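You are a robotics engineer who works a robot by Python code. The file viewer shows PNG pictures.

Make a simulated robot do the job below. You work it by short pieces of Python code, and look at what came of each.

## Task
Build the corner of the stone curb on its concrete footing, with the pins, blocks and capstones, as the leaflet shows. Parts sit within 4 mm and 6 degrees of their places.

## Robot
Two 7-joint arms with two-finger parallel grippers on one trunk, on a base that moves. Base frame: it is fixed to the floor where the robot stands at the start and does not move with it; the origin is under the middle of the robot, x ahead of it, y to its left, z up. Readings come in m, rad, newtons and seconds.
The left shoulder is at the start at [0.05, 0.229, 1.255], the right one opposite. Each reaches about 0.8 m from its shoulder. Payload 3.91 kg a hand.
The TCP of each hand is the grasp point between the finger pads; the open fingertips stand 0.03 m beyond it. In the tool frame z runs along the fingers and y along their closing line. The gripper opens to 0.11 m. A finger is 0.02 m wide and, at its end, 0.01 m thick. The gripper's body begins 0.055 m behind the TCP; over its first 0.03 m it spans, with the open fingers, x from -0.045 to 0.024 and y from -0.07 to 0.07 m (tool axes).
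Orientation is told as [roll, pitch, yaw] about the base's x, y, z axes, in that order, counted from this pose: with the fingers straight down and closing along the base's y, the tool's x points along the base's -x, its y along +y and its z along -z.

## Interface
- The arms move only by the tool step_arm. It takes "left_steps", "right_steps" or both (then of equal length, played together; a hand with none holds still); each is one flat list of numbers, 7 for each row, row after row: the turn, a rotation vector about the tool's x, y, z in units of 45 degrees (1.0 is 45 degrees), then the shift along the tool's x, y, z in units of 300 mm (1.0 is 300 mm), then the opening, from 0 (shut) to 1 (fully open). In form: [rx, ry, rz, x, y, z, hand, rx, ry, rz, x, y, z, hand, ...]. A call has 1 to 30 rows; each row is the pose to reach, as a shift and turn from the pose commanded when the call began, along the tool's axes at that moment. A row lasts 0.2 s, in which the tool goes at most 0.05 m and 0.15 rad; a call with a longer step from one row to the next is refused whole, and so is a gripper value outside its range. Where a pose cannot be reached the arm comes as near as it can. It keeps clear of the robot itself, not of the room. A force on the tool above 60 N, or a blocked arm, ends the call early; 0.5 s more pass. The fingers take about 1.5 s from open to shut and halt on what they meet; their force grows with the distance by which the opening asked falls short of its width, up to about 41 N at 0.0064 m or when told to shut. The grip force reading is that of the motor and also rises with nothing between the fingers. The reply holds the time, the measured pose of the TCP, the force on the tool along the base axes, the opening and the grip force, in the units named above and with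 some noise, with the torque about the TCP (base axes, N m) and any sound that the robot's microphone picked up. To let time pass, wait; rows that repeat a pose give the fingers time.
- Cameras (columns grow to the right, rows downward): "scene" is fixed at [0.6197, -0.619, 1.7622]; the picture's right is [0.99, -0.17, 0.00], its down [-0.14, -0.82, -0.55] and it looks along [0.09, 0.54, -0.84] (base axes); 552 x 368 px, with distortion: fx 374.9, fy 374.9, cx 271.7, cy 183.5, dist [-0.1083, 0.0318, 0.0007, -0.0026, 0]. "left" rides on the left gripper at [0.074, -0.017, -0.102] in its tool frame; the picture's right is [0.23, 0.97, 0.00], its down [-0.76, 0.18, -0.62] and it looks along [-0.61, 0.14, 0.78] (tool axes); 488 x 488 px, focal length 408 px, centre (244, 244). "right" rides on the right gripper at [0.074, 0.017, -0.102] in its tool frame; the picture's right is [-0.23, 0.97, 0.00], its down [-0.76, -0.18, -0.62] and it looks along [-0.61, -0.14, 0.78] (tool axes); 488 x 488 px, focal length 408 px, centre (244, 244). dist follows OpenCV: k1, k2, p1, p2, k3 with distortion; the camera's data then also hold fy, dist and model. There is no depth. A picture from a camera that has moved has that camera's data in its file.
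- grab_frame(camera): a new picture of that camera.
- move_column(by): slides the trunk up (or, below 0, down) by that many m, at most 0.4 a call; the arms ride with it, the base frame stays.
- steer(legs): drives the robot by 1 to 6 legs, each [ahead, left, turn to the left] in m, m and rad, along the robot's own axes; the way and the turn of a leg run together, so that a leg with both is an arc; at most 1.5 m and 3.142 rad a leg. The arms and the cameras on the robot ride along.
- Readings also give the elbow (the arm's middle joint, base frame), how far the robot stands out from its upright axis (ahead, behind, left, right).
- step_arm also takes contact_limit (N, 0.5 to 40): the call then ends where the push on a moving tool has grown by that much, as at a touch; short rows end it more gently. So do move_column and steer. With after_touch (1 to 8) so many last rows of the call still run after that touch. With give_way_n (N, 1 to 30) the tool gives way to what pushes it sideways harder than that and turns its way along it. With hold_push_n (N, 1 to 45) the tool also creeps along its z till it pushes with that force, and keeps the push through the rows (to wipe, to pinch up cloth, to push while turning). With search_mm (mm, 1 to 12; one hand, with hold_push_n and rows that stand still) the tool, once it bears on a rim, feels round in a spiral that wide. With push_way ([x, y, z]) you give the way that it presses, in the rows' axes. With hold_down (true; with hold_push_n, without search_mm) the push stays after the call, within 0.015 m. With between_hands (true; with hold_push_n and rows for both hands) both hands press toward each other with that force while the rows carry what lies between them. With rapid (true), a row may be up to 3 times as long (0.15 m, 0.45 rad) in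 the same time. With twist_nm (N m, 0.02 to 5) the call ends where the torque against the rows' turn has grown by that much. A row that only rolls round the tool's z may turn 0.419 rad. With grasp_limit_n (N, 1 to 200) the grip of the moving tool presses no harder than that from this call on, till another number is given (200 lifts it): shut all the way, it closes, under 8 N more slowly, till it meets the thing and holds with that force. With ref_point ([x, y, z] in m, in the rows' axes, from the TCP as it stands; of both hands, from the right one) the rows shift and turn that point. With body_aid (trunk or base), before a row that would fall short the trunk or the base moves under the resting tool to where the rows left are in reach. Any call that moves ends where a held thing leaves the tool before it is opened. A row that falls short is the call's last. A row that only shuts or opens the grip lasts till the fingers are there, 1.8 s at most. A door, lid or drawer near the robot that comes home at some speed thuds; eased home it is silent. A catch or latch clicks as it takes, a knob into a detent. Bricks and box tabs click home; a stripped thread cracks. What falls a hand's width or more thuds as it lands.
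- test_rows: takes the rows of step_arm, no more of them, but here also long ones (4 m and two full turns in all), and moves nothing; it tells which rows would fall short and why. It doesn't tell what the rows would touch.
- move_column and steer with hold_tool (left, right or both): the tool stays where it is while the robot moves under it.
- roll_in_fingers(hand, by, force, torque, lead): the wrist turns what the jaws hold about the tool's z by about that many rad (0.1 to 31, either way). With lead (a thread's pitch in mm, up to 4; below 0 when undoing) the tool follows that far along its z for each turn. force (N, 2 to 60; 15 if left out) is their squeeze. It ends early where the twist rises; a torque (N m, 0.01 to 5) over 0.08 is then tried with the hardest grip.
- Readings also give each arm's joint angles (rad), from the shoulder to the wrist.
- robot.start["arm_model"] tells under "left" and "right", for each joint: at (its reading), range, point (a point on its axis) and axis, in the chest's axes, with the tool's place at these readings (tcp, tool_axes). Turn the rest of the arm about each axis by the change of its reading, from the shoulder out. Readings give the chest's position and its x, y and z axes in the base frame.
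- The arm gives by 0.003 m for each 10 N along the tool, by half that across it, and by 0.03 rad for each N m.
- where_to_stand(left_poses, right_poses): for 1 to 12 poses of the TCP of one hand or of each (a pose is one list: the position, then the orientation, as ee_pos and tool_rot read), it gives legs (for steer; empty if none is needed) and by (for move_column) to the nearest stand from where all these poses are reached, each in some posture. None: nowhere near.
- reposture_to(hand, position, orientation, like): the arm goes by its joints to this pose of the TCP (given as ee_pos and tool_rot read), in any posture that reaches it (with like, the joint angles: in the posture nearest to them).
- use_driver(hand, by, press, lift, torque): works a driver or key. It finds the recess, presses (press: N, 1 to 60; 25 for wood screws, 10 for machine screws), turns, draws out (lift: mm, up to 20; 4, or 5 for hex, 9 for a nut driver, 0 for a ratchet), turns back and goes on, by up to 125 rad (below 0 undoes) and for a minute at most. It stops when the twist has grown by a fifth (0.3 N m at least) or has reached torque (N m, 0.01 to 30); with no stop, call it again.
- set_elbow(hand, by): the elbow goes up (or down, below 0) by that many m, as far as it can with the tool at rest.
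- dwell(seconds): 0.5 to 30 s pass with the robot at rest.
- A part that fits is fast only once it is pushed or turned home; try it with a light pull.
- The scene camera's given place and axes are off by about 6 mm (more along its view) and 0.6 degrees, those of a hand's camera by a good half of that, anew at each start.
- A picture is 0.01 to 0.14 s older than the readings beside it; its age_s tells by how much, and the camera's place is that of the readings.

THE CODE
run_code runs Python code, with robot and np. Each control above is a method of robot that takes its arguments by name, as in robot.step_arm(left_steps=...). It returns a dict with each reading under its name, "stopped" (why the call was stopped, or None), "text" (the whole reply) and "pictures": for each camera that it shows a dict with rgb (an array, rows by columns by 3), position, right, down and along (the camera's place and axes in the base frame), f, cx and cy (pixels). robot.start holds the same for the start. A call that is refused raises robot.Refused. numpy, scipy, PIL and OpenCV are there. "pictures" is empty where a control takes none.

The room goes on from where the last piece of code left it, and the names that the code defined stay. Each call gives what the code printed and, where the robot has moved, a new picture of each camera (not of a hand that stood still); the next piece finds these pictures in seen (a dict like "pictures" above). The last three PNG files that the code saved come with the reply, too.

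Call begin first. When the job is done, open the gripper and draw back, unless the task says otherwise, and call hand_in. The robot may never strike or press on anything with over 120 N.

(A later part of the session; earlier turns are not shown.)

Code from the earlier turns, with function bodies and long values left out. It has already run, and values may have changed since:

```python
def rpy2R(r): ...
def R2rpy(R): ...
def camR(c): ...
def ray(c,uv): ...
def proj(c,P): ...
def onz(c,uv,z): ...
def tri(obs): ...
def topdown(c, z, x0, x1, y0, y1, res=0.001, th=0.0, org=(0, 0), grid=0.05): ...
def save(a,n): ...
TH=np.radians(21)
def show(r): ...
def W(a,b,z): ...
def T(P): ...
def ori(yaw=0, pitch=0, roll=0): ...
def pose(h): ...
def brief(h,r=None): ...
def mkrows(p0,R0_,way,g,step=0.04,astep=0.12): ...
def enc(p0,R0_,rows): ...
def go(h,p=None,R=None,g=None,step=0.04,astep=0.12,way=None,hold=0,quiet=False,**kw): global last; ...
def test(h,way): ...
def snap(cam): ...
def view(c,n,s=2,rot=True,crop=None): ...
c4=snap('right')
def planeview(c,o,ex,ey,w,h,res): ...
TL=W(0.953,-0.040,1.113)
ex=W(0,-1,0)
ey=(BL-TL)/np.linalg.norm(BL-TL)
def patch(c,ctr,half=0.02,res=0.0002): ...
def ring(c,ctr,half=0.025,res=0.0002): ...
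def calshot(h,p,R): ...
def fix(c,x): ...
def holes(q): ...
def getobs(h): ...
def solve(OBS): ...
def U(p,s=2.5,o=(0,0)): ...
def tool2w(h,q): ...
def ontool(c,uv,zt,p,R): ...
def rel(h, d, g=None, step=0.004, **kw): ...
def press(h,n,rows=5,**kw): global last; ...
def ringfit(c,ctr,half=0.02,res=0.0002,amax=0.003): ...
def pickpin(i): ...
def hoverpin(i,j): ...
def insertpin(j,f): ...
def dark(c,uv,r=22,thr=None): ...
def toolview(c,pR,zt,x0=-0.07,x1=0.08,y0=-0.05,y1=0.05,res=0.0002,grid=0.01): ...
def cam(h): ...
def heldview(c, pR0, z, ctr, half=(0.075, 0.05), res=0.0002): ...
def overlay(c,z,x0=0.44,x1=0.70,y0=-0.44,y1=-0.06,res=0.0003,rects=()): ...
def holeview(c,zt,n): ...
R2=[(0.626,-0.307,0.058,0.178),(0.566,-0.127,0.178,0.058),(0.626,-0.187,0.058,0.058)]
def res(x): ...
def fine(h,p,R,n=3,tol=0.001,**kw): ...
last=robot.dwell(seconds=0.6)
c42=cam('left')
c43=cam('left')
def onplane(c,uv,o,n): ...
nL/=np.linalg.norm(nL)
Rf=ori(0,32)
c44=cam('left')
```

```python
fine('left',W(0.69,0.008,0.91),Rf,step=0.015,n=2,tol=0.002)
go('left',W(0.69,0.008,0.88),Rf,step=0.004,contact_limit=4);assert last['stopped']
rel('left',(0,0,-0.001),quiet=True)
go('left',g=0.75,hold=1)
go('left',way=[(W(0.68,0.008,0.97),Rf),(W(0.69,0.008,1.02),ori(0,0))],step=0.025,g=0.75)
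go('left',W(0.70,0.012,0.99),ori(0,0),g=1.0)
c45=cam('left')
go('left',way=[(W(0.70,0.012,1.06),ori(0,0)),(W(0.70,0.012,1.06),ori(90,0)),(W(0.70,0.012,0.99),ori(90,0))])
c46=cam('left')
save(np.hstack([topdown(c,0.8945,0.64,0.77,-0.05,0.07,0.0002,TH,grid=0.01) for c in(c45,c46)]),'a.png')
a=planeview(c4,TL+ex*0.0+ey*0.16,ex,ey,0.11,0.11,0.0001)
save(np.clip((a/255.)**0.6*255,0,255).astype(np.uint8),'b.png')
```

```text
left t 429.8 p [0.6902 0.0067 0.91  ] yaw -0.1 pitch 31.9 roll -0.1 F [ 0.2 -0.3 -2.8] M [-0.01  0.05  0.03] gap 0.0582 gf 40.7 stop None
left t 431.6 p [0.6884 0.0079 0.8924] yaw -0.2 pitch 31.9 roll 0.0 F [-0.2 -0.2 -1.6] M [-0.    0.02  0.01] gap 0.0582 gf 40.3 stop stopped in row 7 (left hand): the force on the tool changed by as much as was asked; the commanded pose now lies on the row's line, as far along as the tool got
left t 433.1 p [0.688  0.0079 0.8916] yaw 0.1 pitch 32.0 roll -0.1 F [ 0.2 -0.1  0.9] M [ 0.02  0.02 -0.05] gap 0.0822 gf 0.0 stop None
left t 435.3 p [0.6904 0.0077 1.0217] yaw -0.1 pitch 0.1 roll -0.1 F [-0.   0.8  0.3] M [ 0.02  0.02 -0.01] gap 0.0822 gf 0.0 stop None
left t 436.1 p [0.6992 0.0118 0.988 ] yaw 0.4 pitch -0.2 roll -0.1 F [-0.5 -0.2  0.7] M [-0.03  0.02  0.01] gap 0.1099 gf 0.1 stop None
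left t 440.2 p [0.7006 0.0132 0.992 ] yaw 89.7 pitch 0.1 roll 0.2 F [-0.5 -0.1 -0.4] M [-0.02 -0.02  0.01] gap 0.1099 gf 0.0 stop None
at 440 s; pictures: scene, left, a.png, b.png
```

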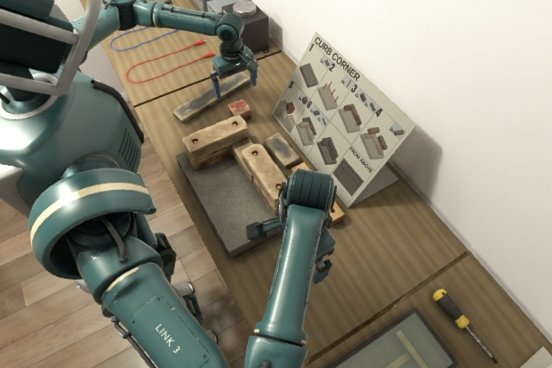

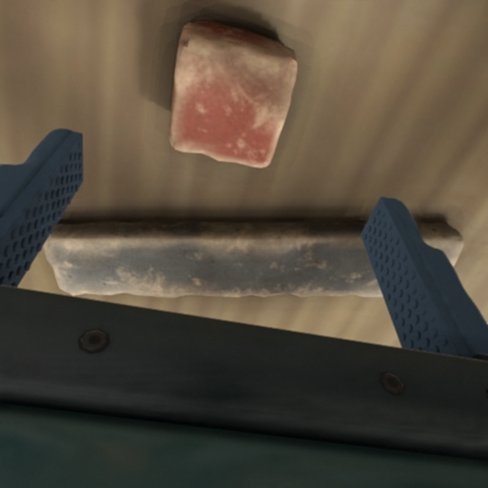

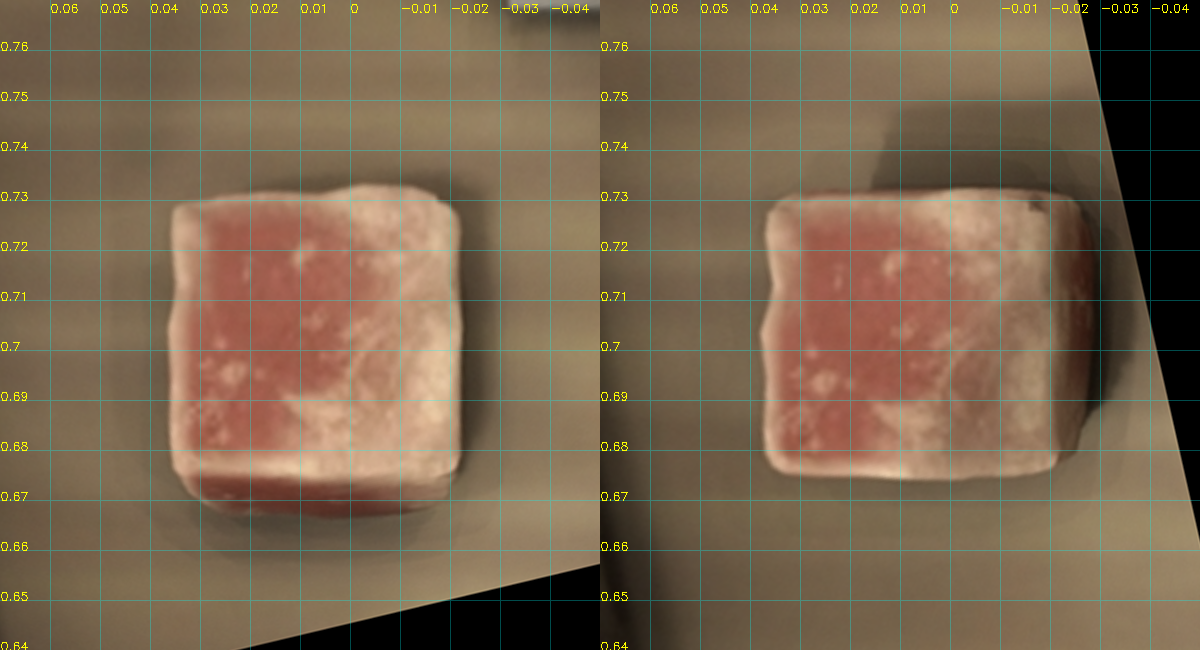

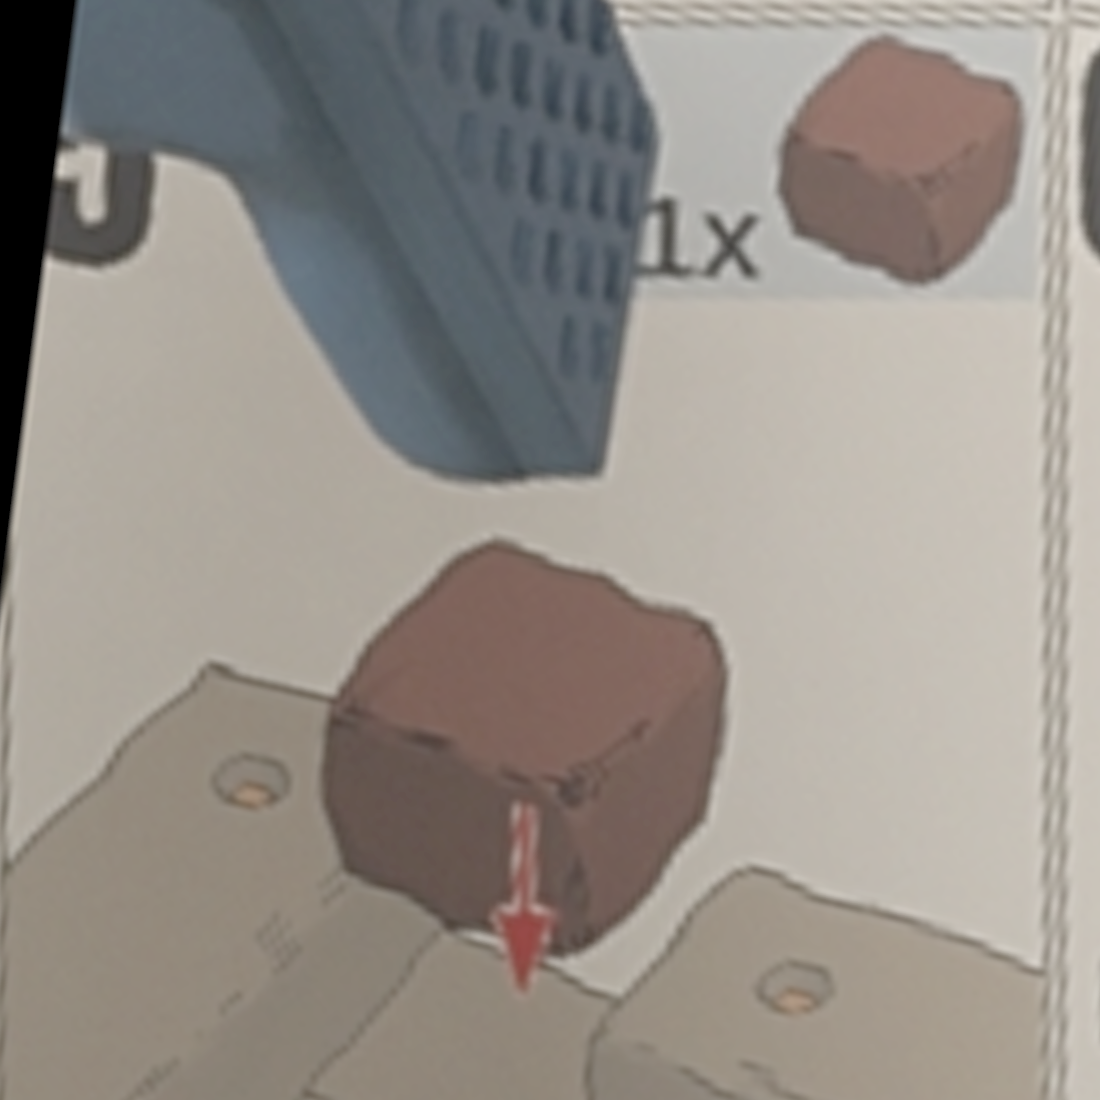

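```python
r=test('left',[(W(0.70,0.01,1.0),ori(135)),(W(0.7035,0.0075,0.99),ori(180)),(W(0.7035,0.0075,0.893),ori(180)),(W(0.7035,0.0075,1.05),ori(180)),(W(0.626,-0.187,1.05),ori(90)),(W(0.626,-0.187,0.98),ori(90))])
assert 'every row' in r['text']
go('left',way=[(W(0.70,0.01,1.0),ori(135)),(W(0.7035,0.0075,0.99),ori(180))],g=0.75)
fine('left',W(0.7035,0.0075,0.95),ori(180),tol=0.001,step=0.02)
c47=cam('left')
save(topdown(c47,0.8945,0.64,0.77,-0.05,0.07,0.0002,TH,grid=0.01),'a.png')
```

```text
left hand would fall short: row 2, 3, 4, 5, 6 (row 2: joint 6, 7 at its end (1 is at the shoulder); short by 0.007 m and 0.593 rad; another posture of the arm reaches the last pose; with body_aid the robot looks for a place from which the rows are in reach)
Traceback (most recent call last):
  File "code69", line 3, in <module>
    assert 'every row' in r['text']
           ^^^^^^^^^^^^^^^^^^^^^^^^
AssertionError
at 440 s; pictures: scene
```

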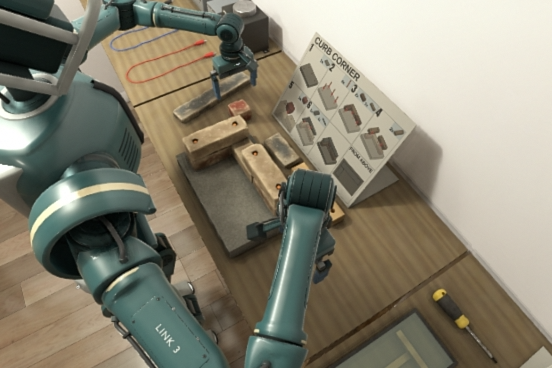

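```python
print(last['left_joint angles'],last['left_elbow'])
r=test('left',[(W(0.7035,0.0075,0.99),ori(0)),(W(0.7035,0.0075,0.893),ori(0)),(W(0.7035,0.0075,1.05),ori(0)),(W(0.626,-0.187,1.05),ori(-90)),(W(0.626,-0.187,0.98),ori(-90))])
r=test('left',[(W(0.7035,0.0075,0.893),ori(90)),(W(0.7035,0.0075,1.05),ori(90)),(W(0.626,-0.187,1.05),ori(90)),(W(0.626,-0.187,0.98),ori(90))])
```

```text
[1.213, 0.862, -1.381, 1.627, 1.337, -1.504, 2.321] [0.3658, 0.359, 1.2076]
every row is in reach
every row is in reach
at 440 s; pictures: scene
```

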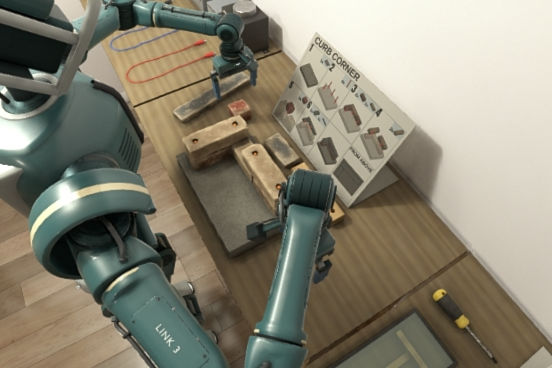

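```python
go('left',way=[(W(0.70,0.012,1.06),ori(90,0)),(W(0.7035,0.0075,1.06),ori(0,0)),(W(0.7035,0.0075,0.97),ori(0,0))],g=0.73)
fine('left',W(0.7035,0.007,0.94),ori(0),tol=0.001,step=0.02)
go('left',W(0.7035,0.007,0.895),ori(0),step=0.012,contact_limit=4);assert not last['stopped']
ca=cam('left')
go('left',g=0.0,hold=2);assert 0.055<last['left_finger_gap']<0.062
rel('left',(0,0,0.03),step=0.008)
cb=cam('left')
save(np.hstack([toolview(c,c['pR'],ca['pR'][0][2]-0.895,-0.05,0.05) for c in(ca,cb)]),'a.png');print(T(ca['pR'][0]))
go('left',way=[(W(0.7035,0.007,1.07),ori(0)),(W(0.66,-0.10,1.07),ori(-60)),(W(0.685,-0.195,1.07),ori(-90))],step=0.025,astep=0.08)
fine('left',W(0.685,-0.195,1.05),ori(-90),tol=0.0015,n=2)
c48=cam('left');save(overlay(c48,0.984,0.56,0.72,-0.28,-0.08,0.0002,rects=R2),'b.png')
```

```text
left t 444.6 p [0.7039 0.0046 0.9671] yaw 0.3 pitch 0.1 roll -0.1 F [ 0.   0.3 -0.8] M [0.02 0.   0.02] gap 0.08 gf 0.0 stop None
left t 446.4 p [0.7033 0.0066 0.9388] yaw -0.2 pitch 0.2 roll -0.1 F [ 0.5 -0.5  0.2] M [-0.03 -0.01  0.01] gap 0.08 gf 0.1 stop None
left t 448.5 p [0.7046 0.0079 0.8962] yaw 0.0 pitch -0.2 roll 0.1 F [ 0.7  1.2 -0.4] M [0.01 0.02 0.  ] gap 0.08 gf 0.1 stop None
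left t 449.7 p [0.7047 0.0078 0.8963] yaw 0.0 pitch -0.2 roll 0.1 F [ 0.9 -0.4  0.5] M [-0.02  0.04 -0.01] gap 0.0582 gf 40.3 stop None
left t 450.9 p [0.7055 0.0101 0.9265] yaw 0.0 pitch -0.2 roll 0.1 F [-0.6 -0.3 -2.9] M [-0.01 -0.03 -0.03] gap 0.0582 gf 40.7 stop None
[0.705  0.0077 0.8965]
left t 456.6 p [ 0.684  -0.1969  1.0696] yaw -89.8 pitch -0.1 roll 0.1 F [-0.3 -0.8 -3.1] M [ 0.    0.   -0.01] gap 0.0582 gf 41.5 stop None
left t 457.4 p [ 0.685  -0.1954  1.0508] yaw -90.2 pitch -0.2 roll -0.1 F [ 1.  -0.5 -3.7] M [-0.02 -0.03  0.01] gap 0.0582 gf 40.7 stop None
at 457 s; pictures: scene, left, a.png, b.png
```

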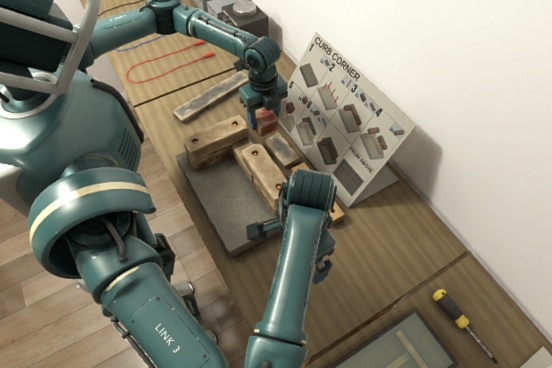

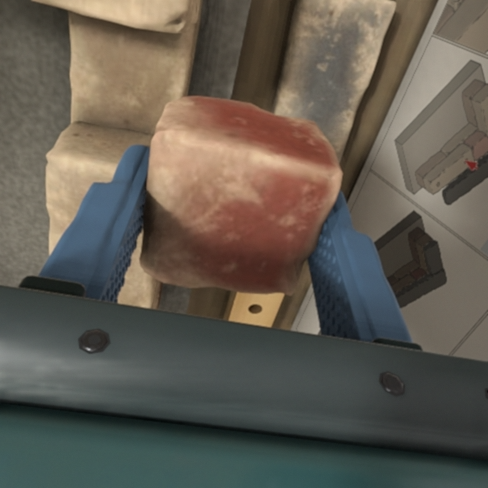

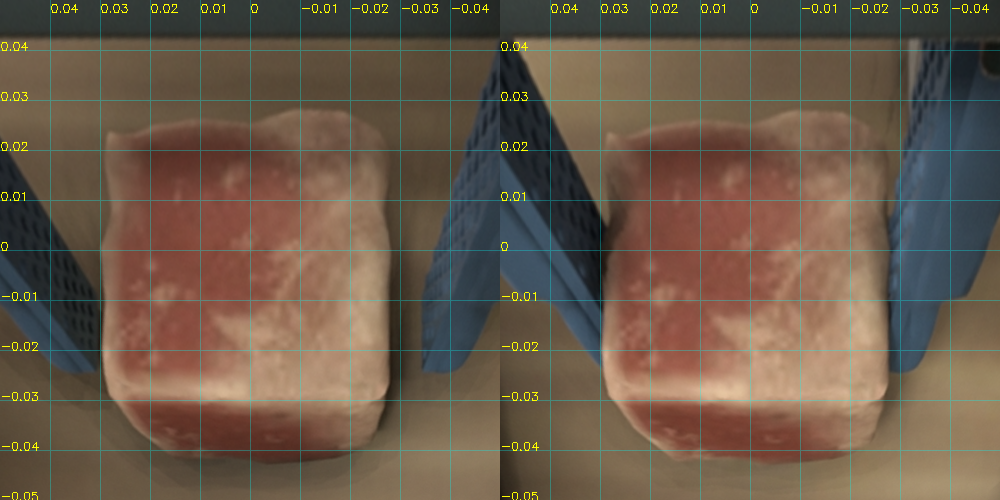

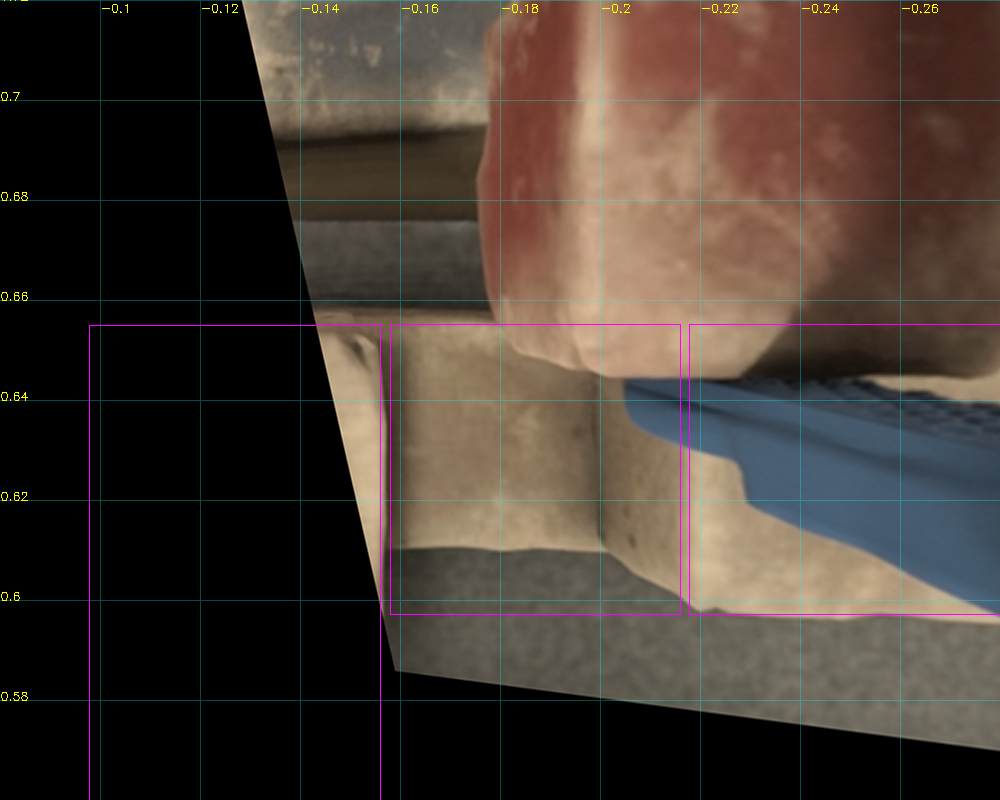

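```python
tg=(0.625,-0.1892);Rg=ori(-90)
fine('left',W(*tg,1.05),Rg,tol=0.001)
fine('left',W(*tg,1.038),Rg,tol=0.001,step=0.005)
rel('left',(0,0,-0.028),step=0.003,contact_limit=3)
```

```text
left t 458.9 p [ 0.6243 -0.1895  1.0501] yaw -90.2 pitch -0.0 roll 0.1 F [-0.7 -0.3 -3.1] M [0.   0.   0.03] gap 0.0582 gf 41.2 stop None
left t 460.8 p [ 0.6257 -0.1889  1.0388] yaw -90.2 pitch -0.1 roll 0.1 F [ 0.  -0.8 -3.1] M [-0.02 -0.    0.04] gap 0.0582 gf 40.9 stop None
left t 462.2 p [ 0.6252 -0.189   1.0303] yaw -90.2 pitch -0.0 roll 0.1 F [ 0.5  0.4 -1.4] M [0.02 0.02 0.02] gap 0.0582 gf 41.5 stop stopped in row 5 (left hand): the force on the tool changed by as much as was asked; the commanded pose now lies on the row's line, as far along as the tool got
at 462 s; pictures: scene, left
```

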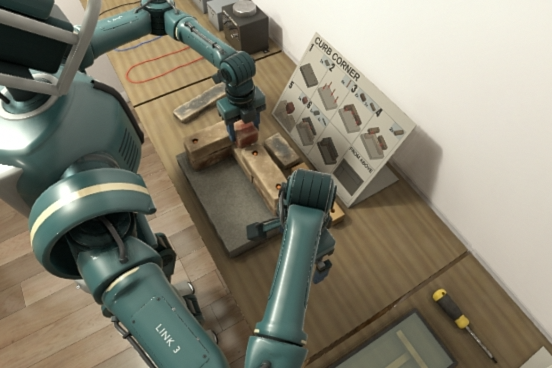

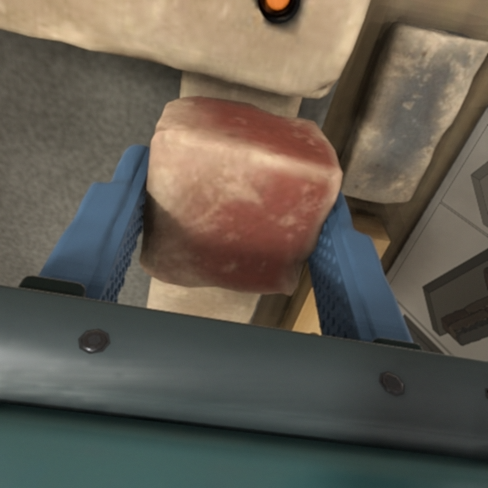

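```python
c49=cam('left');save(overlay(c49,0.984,0.58,0.68,-0.23,-0.11,0.0001,rects=R2),'a.png')
```

```text
at 462 s; pictures: a.png
```

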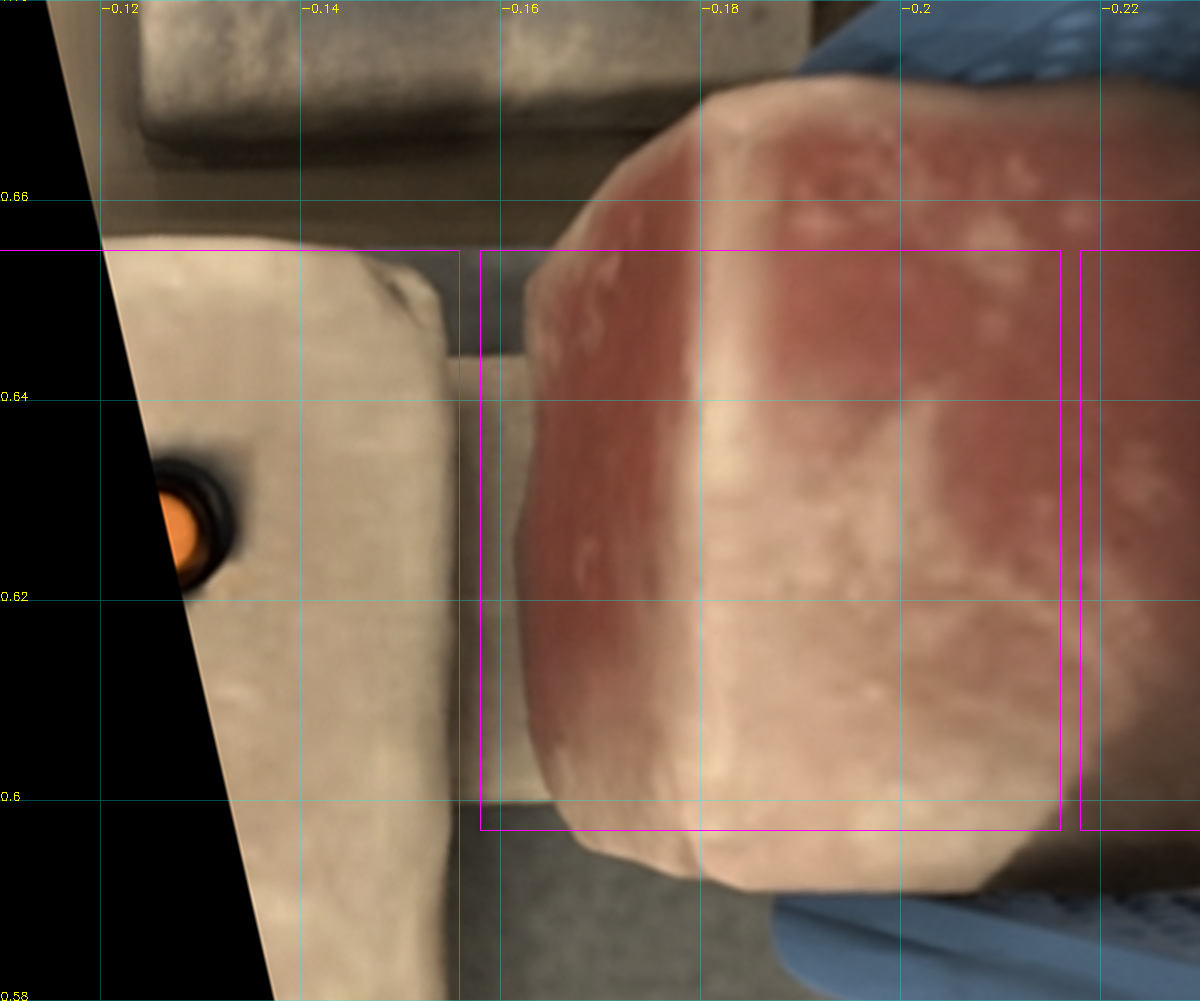

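```python
rel('left',(0,0,0.004),quiet=True)
rel('left',(0,0.003,0),hold=1)
rel('left',(0,0,-0.024),step=0.003,contact_limit=3)
if not last['stopped']:
    rel('left',(0,0,-0.032),step=0.004,contact_limit=4)
c49=cam('left');save(overlay(c49,0.984,0.58,0.68,-0.23,-0.11,0.0001,rects=R2),'a.png')
```

```text
left t 463.4 p [ 0.6256 -0.1869  1.0344] yaw -90.2 pitch -0.0 roll 0.1 F [-0.  -0.6 -3.2] M [-0.01  0.    0.01] gap 0.0582 gf 41.3 stop None
left t 465.6 p [ 0.6243 -0.1859  1.0126] yaw -90.3 pitch -0.1 roll 0.1 F [ 0.1 -0.3 -3.6] M [ 0.03  0.01 -0.01] gap 0.0582 gf 41.2 stop None
left t 467.9 p [ 0.6264 -0.1871  0.9877] yaw -90.3 pitch -0.1 roll 0.1 F [-0.1 -0.7 -2. ] M [ 0.    0.03 -0.03] gap 0.0582 gf 40.5 stop stopped in row 9 (left hand): the force on the tool changed by as much as was asked; the commanded pose now lies on the row's line, as far along as the tool got
at 468 s; pictures: scene, left, a.png
```

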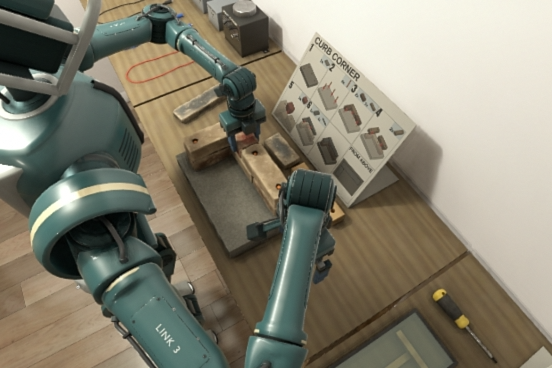

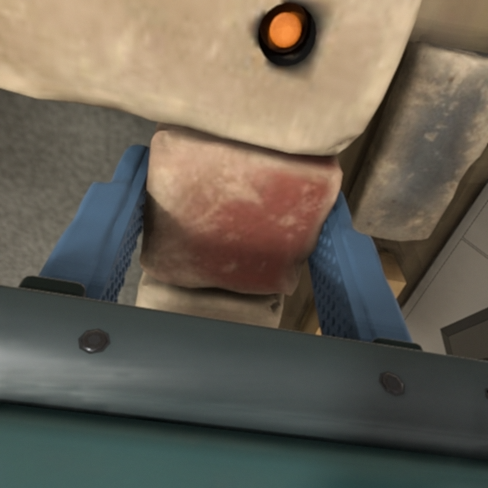

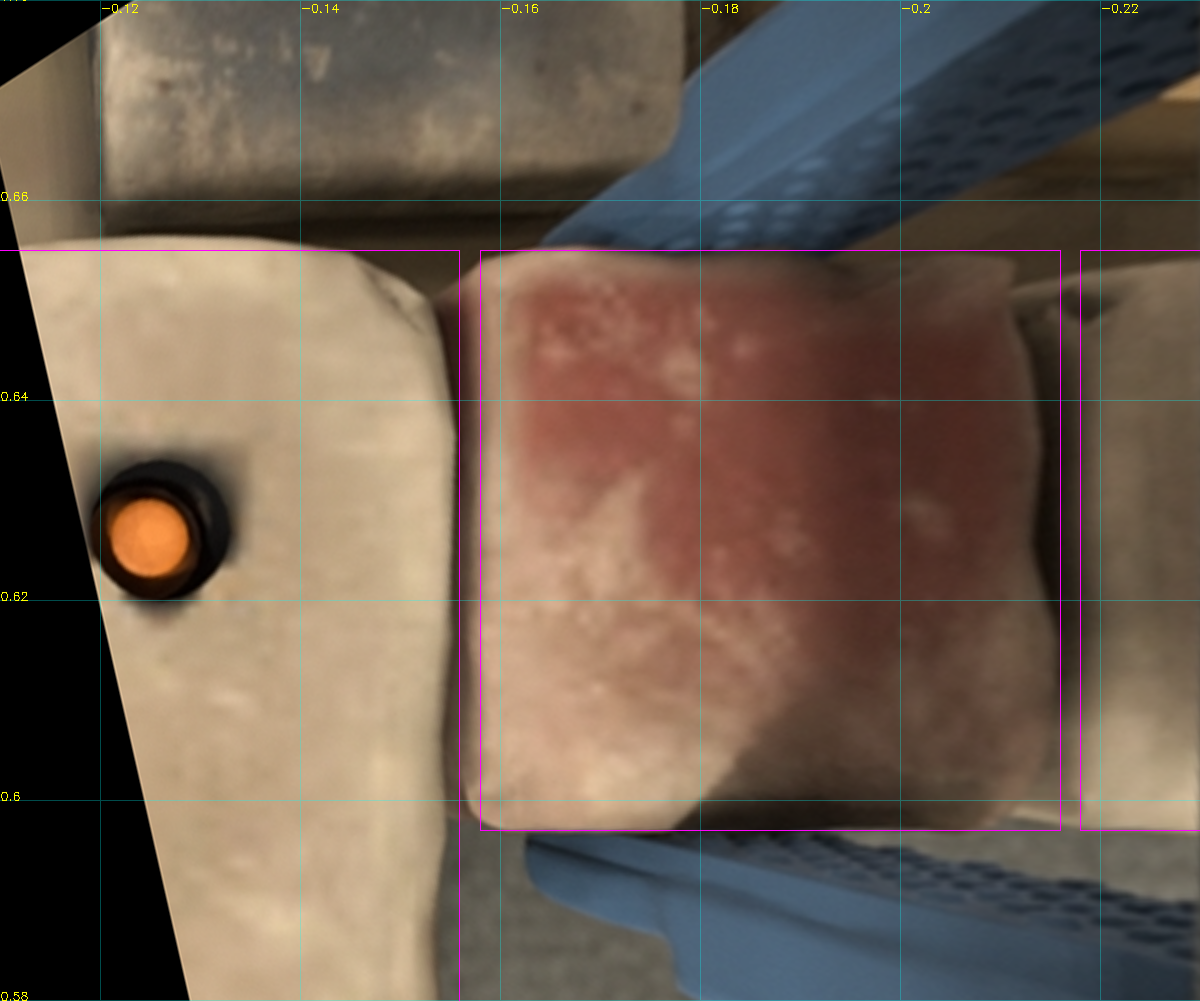

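```python
rel('left',(0,0,-0.001),quiet=True)
go('left',g=0.72,hold=1)
rel('left',(0,0,0.10),step=0.02)
go('left',W(0.68,-0.17,1.12),ori(-90,0),g=1.0)
c50=cam('left')
go('left',W(0.72,-0.21,1.10),ori(0,0))
c51=cam('left')
go('left',way=[(W(0.68,0.0,1.12),ori(0)),(W(0.60,0.10,1.12),ori(11,-5))])
c52=cam('left')
go('left',W(0.55,0.09,1.02),ori(11,0))
c53=cam('left')
go('left',W(0.74,0.13,1.02),ori(11,0))
c54=cam('left')
save(np.hstack([topdown(c,0.875,0.67,0.80,-0.30,-0.13,0.00025,TH,grid=0.01) for c in(c50,c51)]),'a.png')
save(np.hstack([topdown(c,0.875,0.48,0.85,0.04,0.19,0.00035,TH,grid=0.01) for c in(c52,c53,c54)]),'b.png')
```

```text
left t 469.3 p [ 0.6259 -0.187   0.985 ] yaw -90.3 pitch 0.2 roll -0.1 F [-0.1 -0.8 -0.3] M [-0.02 -0.    0.  ] gap 0.0795 gf 0.1 stop None
left t 470.7 p [ 0.625  -0.1861  1.0833] yaw -90.3 pitch 0.2 roll -0.1 F [-0.3 -0.2  0.5] M [0. 0. 0.] gap 0.0795 gf 0.0 stop None
left t 471.6 p [ 0.681  -0.1709  1.1243] yaw -89.8 pitch 0.1 roll -0.2 F [ 1.2  0.8 -0.3] M [-0.02  0.01 -0.01] gap 0.1101 gf 0.0 stop None
left t 474.7 p [ 0.7203 -0.21    1.0981] yaw 0.0 pitch 0.2 roll 0.4 F [-0.6 -0.3  0.3] M [ 0.02 -0.01  0.  ] gap 0.1101 gf 0.0 stop None
left t 477.2 p [0.598  0.1008 1.1195] yaw 10.7 pitch -5.0 roll -0.5 F [-0.9 -0.4  0. ] M [ 0.02 -0.04  0.01] gap 0.1101 gf 0.1 stop None
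left t 478.3 p [0.5518 0.0909 1.0198] yaw 11.2 pitch -0.3 roll 0.6 F [ 0.1  0.3 -0.2] M [-0.04  0.01  0.01] gap 0.1101 gf 0.1 stop None
left t 479.8 p [0.7386 0.1267 1.0189] yaw 11.2 pitch -0.3 roll -0.2 F [ 0.3 -0.1 -0.3] M [-0.02  0.03  0.02] gap 0.1101 gf 0.1 stop None
at 480 s; pictures: scene, left, a.png, b.png
```

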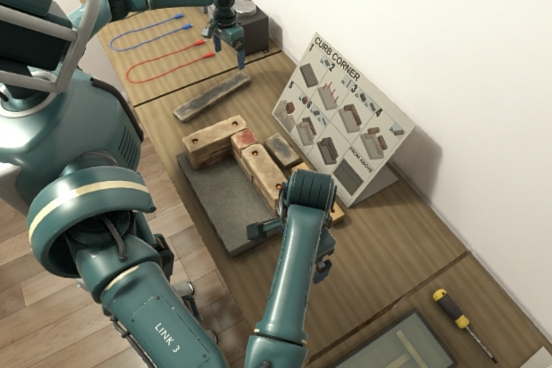

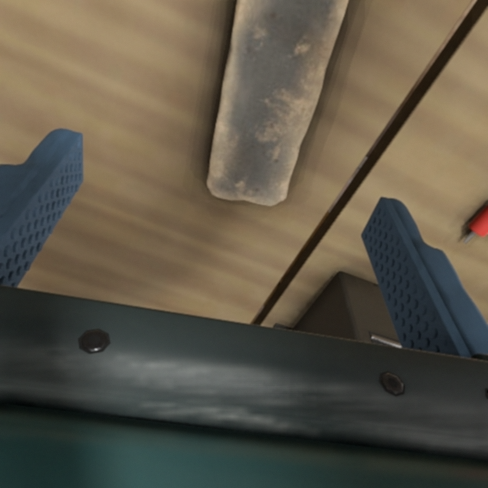

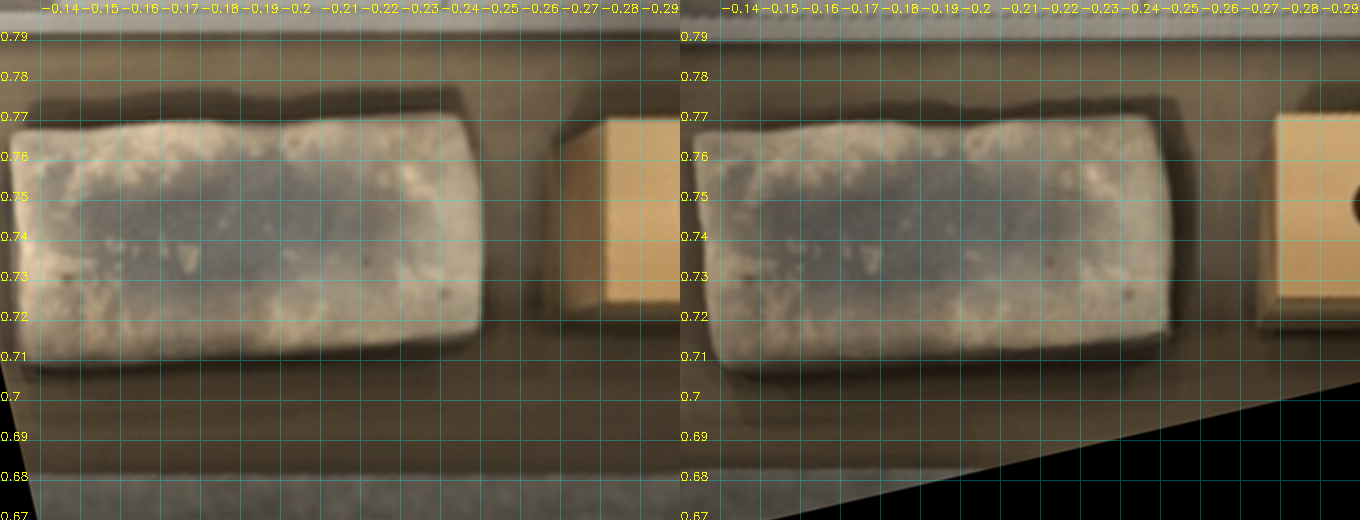

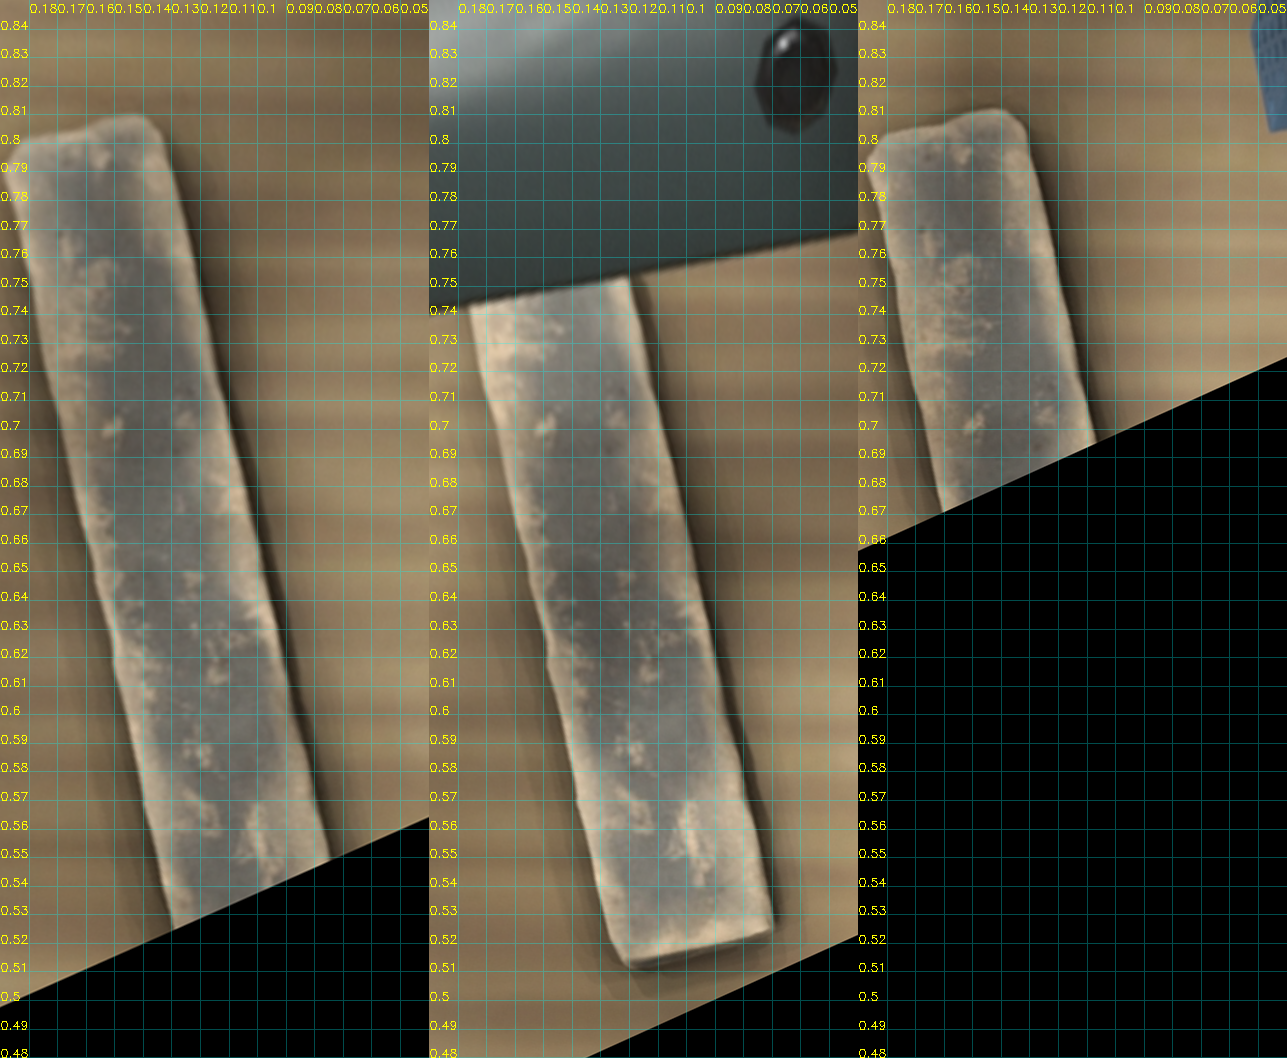

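```python
ctr=np.array([0.6635,0.1288]);yw=12.6
r=test('left',[(W(*ctr,0.95),ori(yw)),(W(*ctr,0.883),ori(yw)),(W(*ctr,1.07),ori(yw)),(W(0.63,-0.1,1.07),ori(-50)),(W(0.626,-0.247,1.07),ori(-90)),(W(0.626,-0.247,1.01),ori(-90))])
assert 'every row' in r['text']
go('left',W(*ctr,0.98),ori(yw),g=0.78)
fine('left',W(*ctr,0.925),ori(yw),tol=0.001,step=0.02)
c55=cam('left')
go('left',W(*ctr,0.884),ori(yw),step=0.008,contact_limit=4);assert not last['stopped']
ca=cam('left')
go('left',g=0.0,hold=2);assert 0.055<last['left_finger_gap']<0.062
rel('left',(0,0,0.025),step=0.006)
last=robot.dwell(seconds=0.8);brief('left')
cb=cam('left')
save(np.hstack([toolview(c,c['pR'],ca['pR'][0][2]-0.8745,-0.06,0.08) for c in(ca,cb)]),'a.png');print(T(ca['pR'][0]))
save(np.hstack([topdown(c,0.8745,0.56,0.76,0.07,0.19,0.00025,TH,grid=0.01) for c in(c53,c55,ca)]),'b.png')
```

```text
every row is in reach
left t 481.6 p [0.6648 0.1294 0.984 ] yaw 12.3 pitch 0.3 roll 0.1 F [-0.6  0.4 -0.1] M [0.01 0.04 0.02] gap 0.0858 gf 0.0 stop None
left t 483.7 p [0.6644 0.1302 0.9251] yaw 12.5 pitch 0.1 roll -0.1 F [-0.2 -0.7 -0.3] M [0.03 0.01 0.01] gap 0.0858 gf 0.1 stop None
left t 485.8 p [0.6648 0.1282 0.8838] yaw 12.6 pitch -0.2 roll 0.3 F [0.5 0.1 1. ] M [-0.   -0.01  0.01] gap 0.0858 gf 0.1 stop None
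left t 487.2 p [0.6643 0.1284 0.884 ] yaw 12.6 pitch -0.2 roll 0.5 F [-0.4  2.3  1.1] M [-0.16 -0.09 -0.05] gap 0.0584 gf 40.7 stop None
left t 488.8 p [0.6648 0.1273 0.909 ] yaw 12.6 pitch -0.3 roll 0.5 F [-0.1  0.4 -8.8] M [-0.01  0.01  0.  ] gap 0.0584 gf 40.9 stop None
left t 489.6 p [0.6647 0.1274 0.9089] yaw 12.6 pitch -0.3 roll 0.5 F [ 0.7 -0.4 -9.5] M [0.01 0.03 0.  ] gap 0.0584 gf 41.1 stop None
[0.6636 0.1258 0.8831]
at 490 s; pictures: scene, left, a.png, b.png
```

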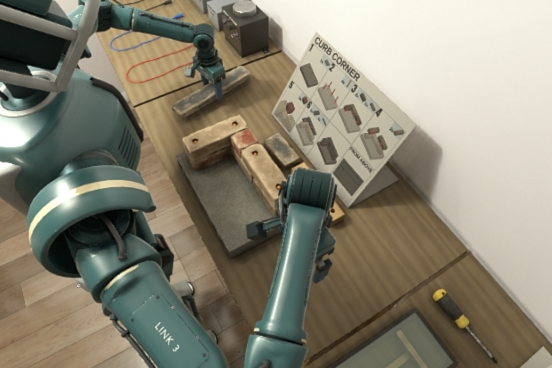

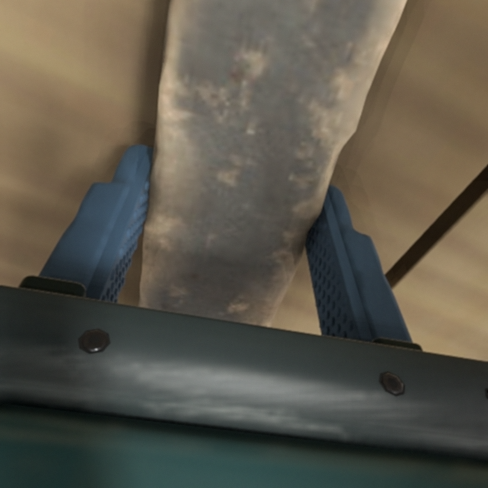

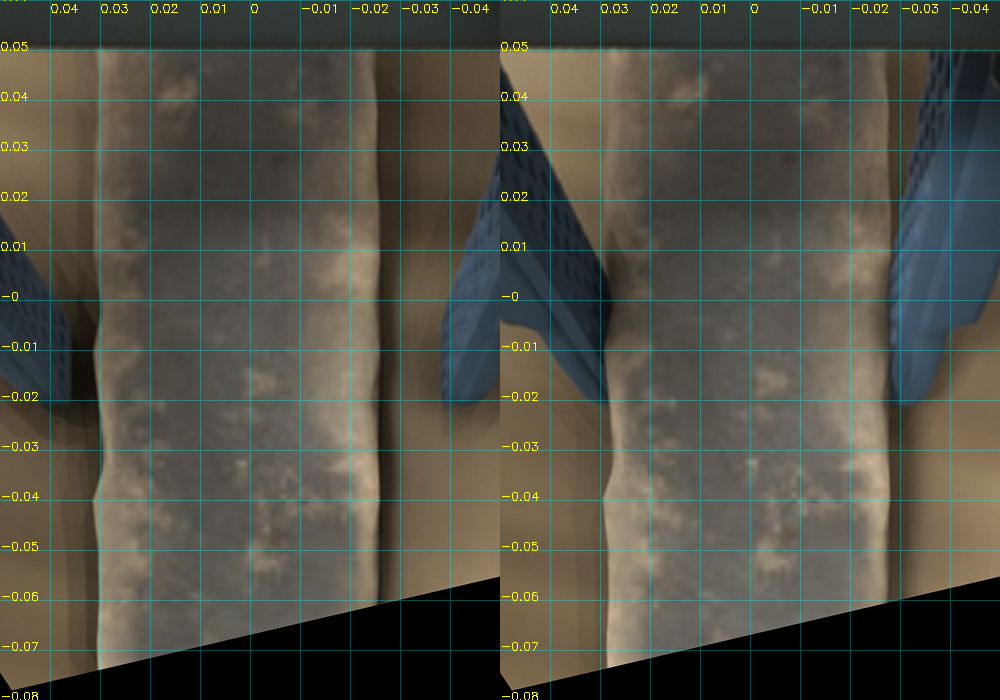

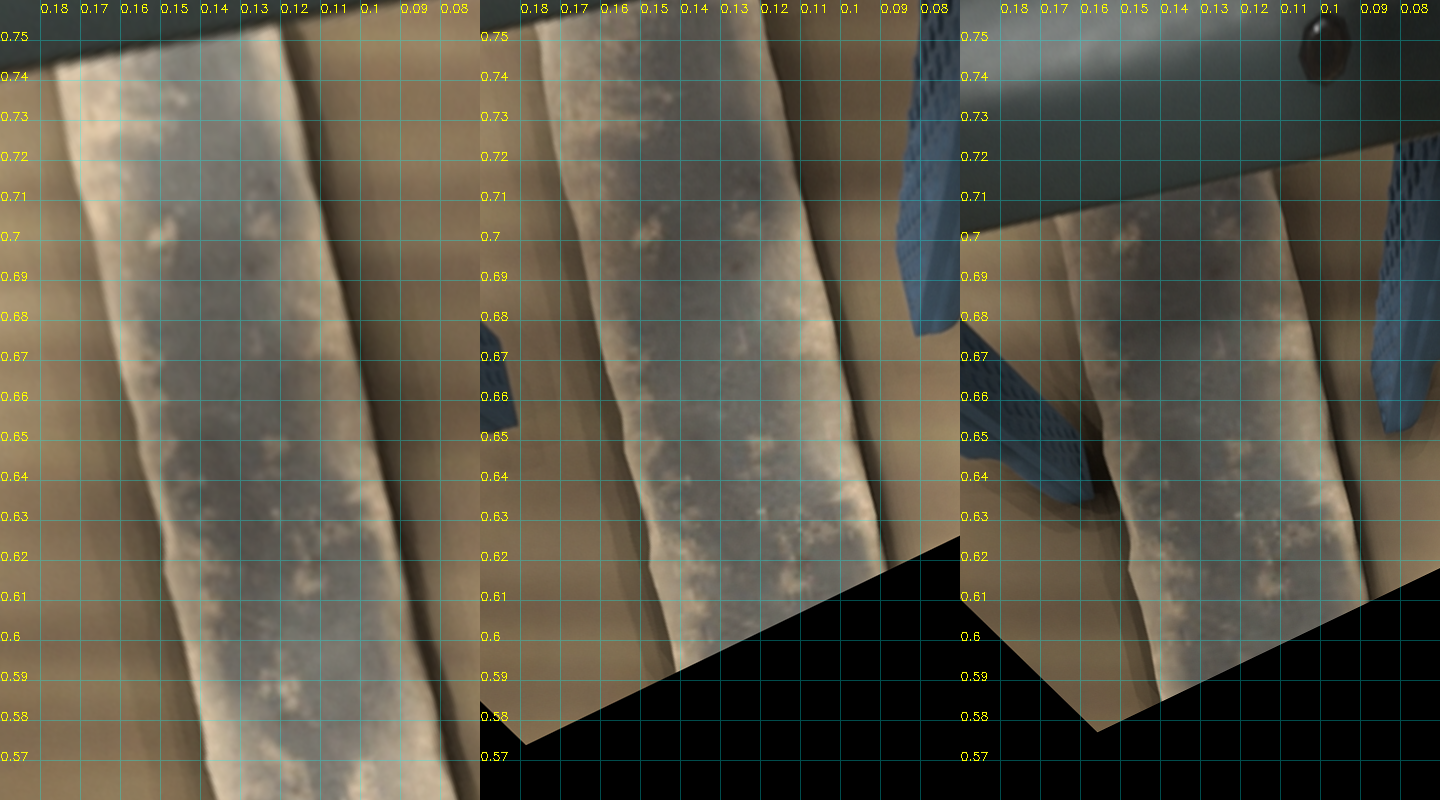

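```python
go('left',way=[(W(*ctr,1.07),ori(yw)),(W(0.63,-0.05,1.07),ori(-40)),(W(0.626,-0.2455,1.07),ori(-90))],step=0.02,astep=0.06)
fine('left',W(0.626,-0.2455,1.045),ori(-90),tol=0.001,step=0.01)
fine('left',W(0.626,-0.2455,1.026),ori(-90),tol=0.001,step=0.006)
go('right',W(0.56,-0.44,1.11),ori(15,0))
c56=cam('right');view(c56,'a.png',2.5,False,crop=(0,0,488,340))
RC=[(0.626,-0.247,0.058,0.298),(0.536,-0.127,0.118,0.058)]
zt=pose('left')[0][2]-0.009
save(overlay(c56,zt,0.56,0.70,-0.44,-0.26,0.0002,rects=RC),'b.png')
c57=cam('left');save(overlay(c57,zt,0.56,0.70,-0.32,-0.14,0.0002,rects=RC),'c.png')
```

```text
left t 498.5 p [ 0.6224 -0.2448  1.0681] yaw -90.3 pitch -0.2 roll 0.4 F [-0.2  0.2 -9.2] M [-0.04 -0.01 -0.03] gap 0.0584 gf 40.9 stop None
left t 501.4 p [ 0.6259 -0.2446  1.0463] yaw -90.0 pitch -0.0 roll -0.3 F [ 0.6 -0.2 -9.9] M [ 0.06 -0.02  0.  ] gap 0.0584 gf 41.2 stop None
left t 503.0 p [ 0.6261 -0.2463  1.0259] yaw -90.0 pitch 0.3 roll 0.2 F [ 0.   0.9 -8.8] M [ 0.02 -0.01  0.  ] gap 0.0584 gf 40.4 stop None
right t 505.0 p [ 0.5614 -0.4406  1.1067] yaw 15.2 pitch 0.1 roll -0.1 F [ 0.7 -1.1  0.6] M [0.   0.   0.01] gap 0.11 gf 0.2 stop None
at 505 s; pictures: scene, right, left, a.png, b.png, c.png
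```

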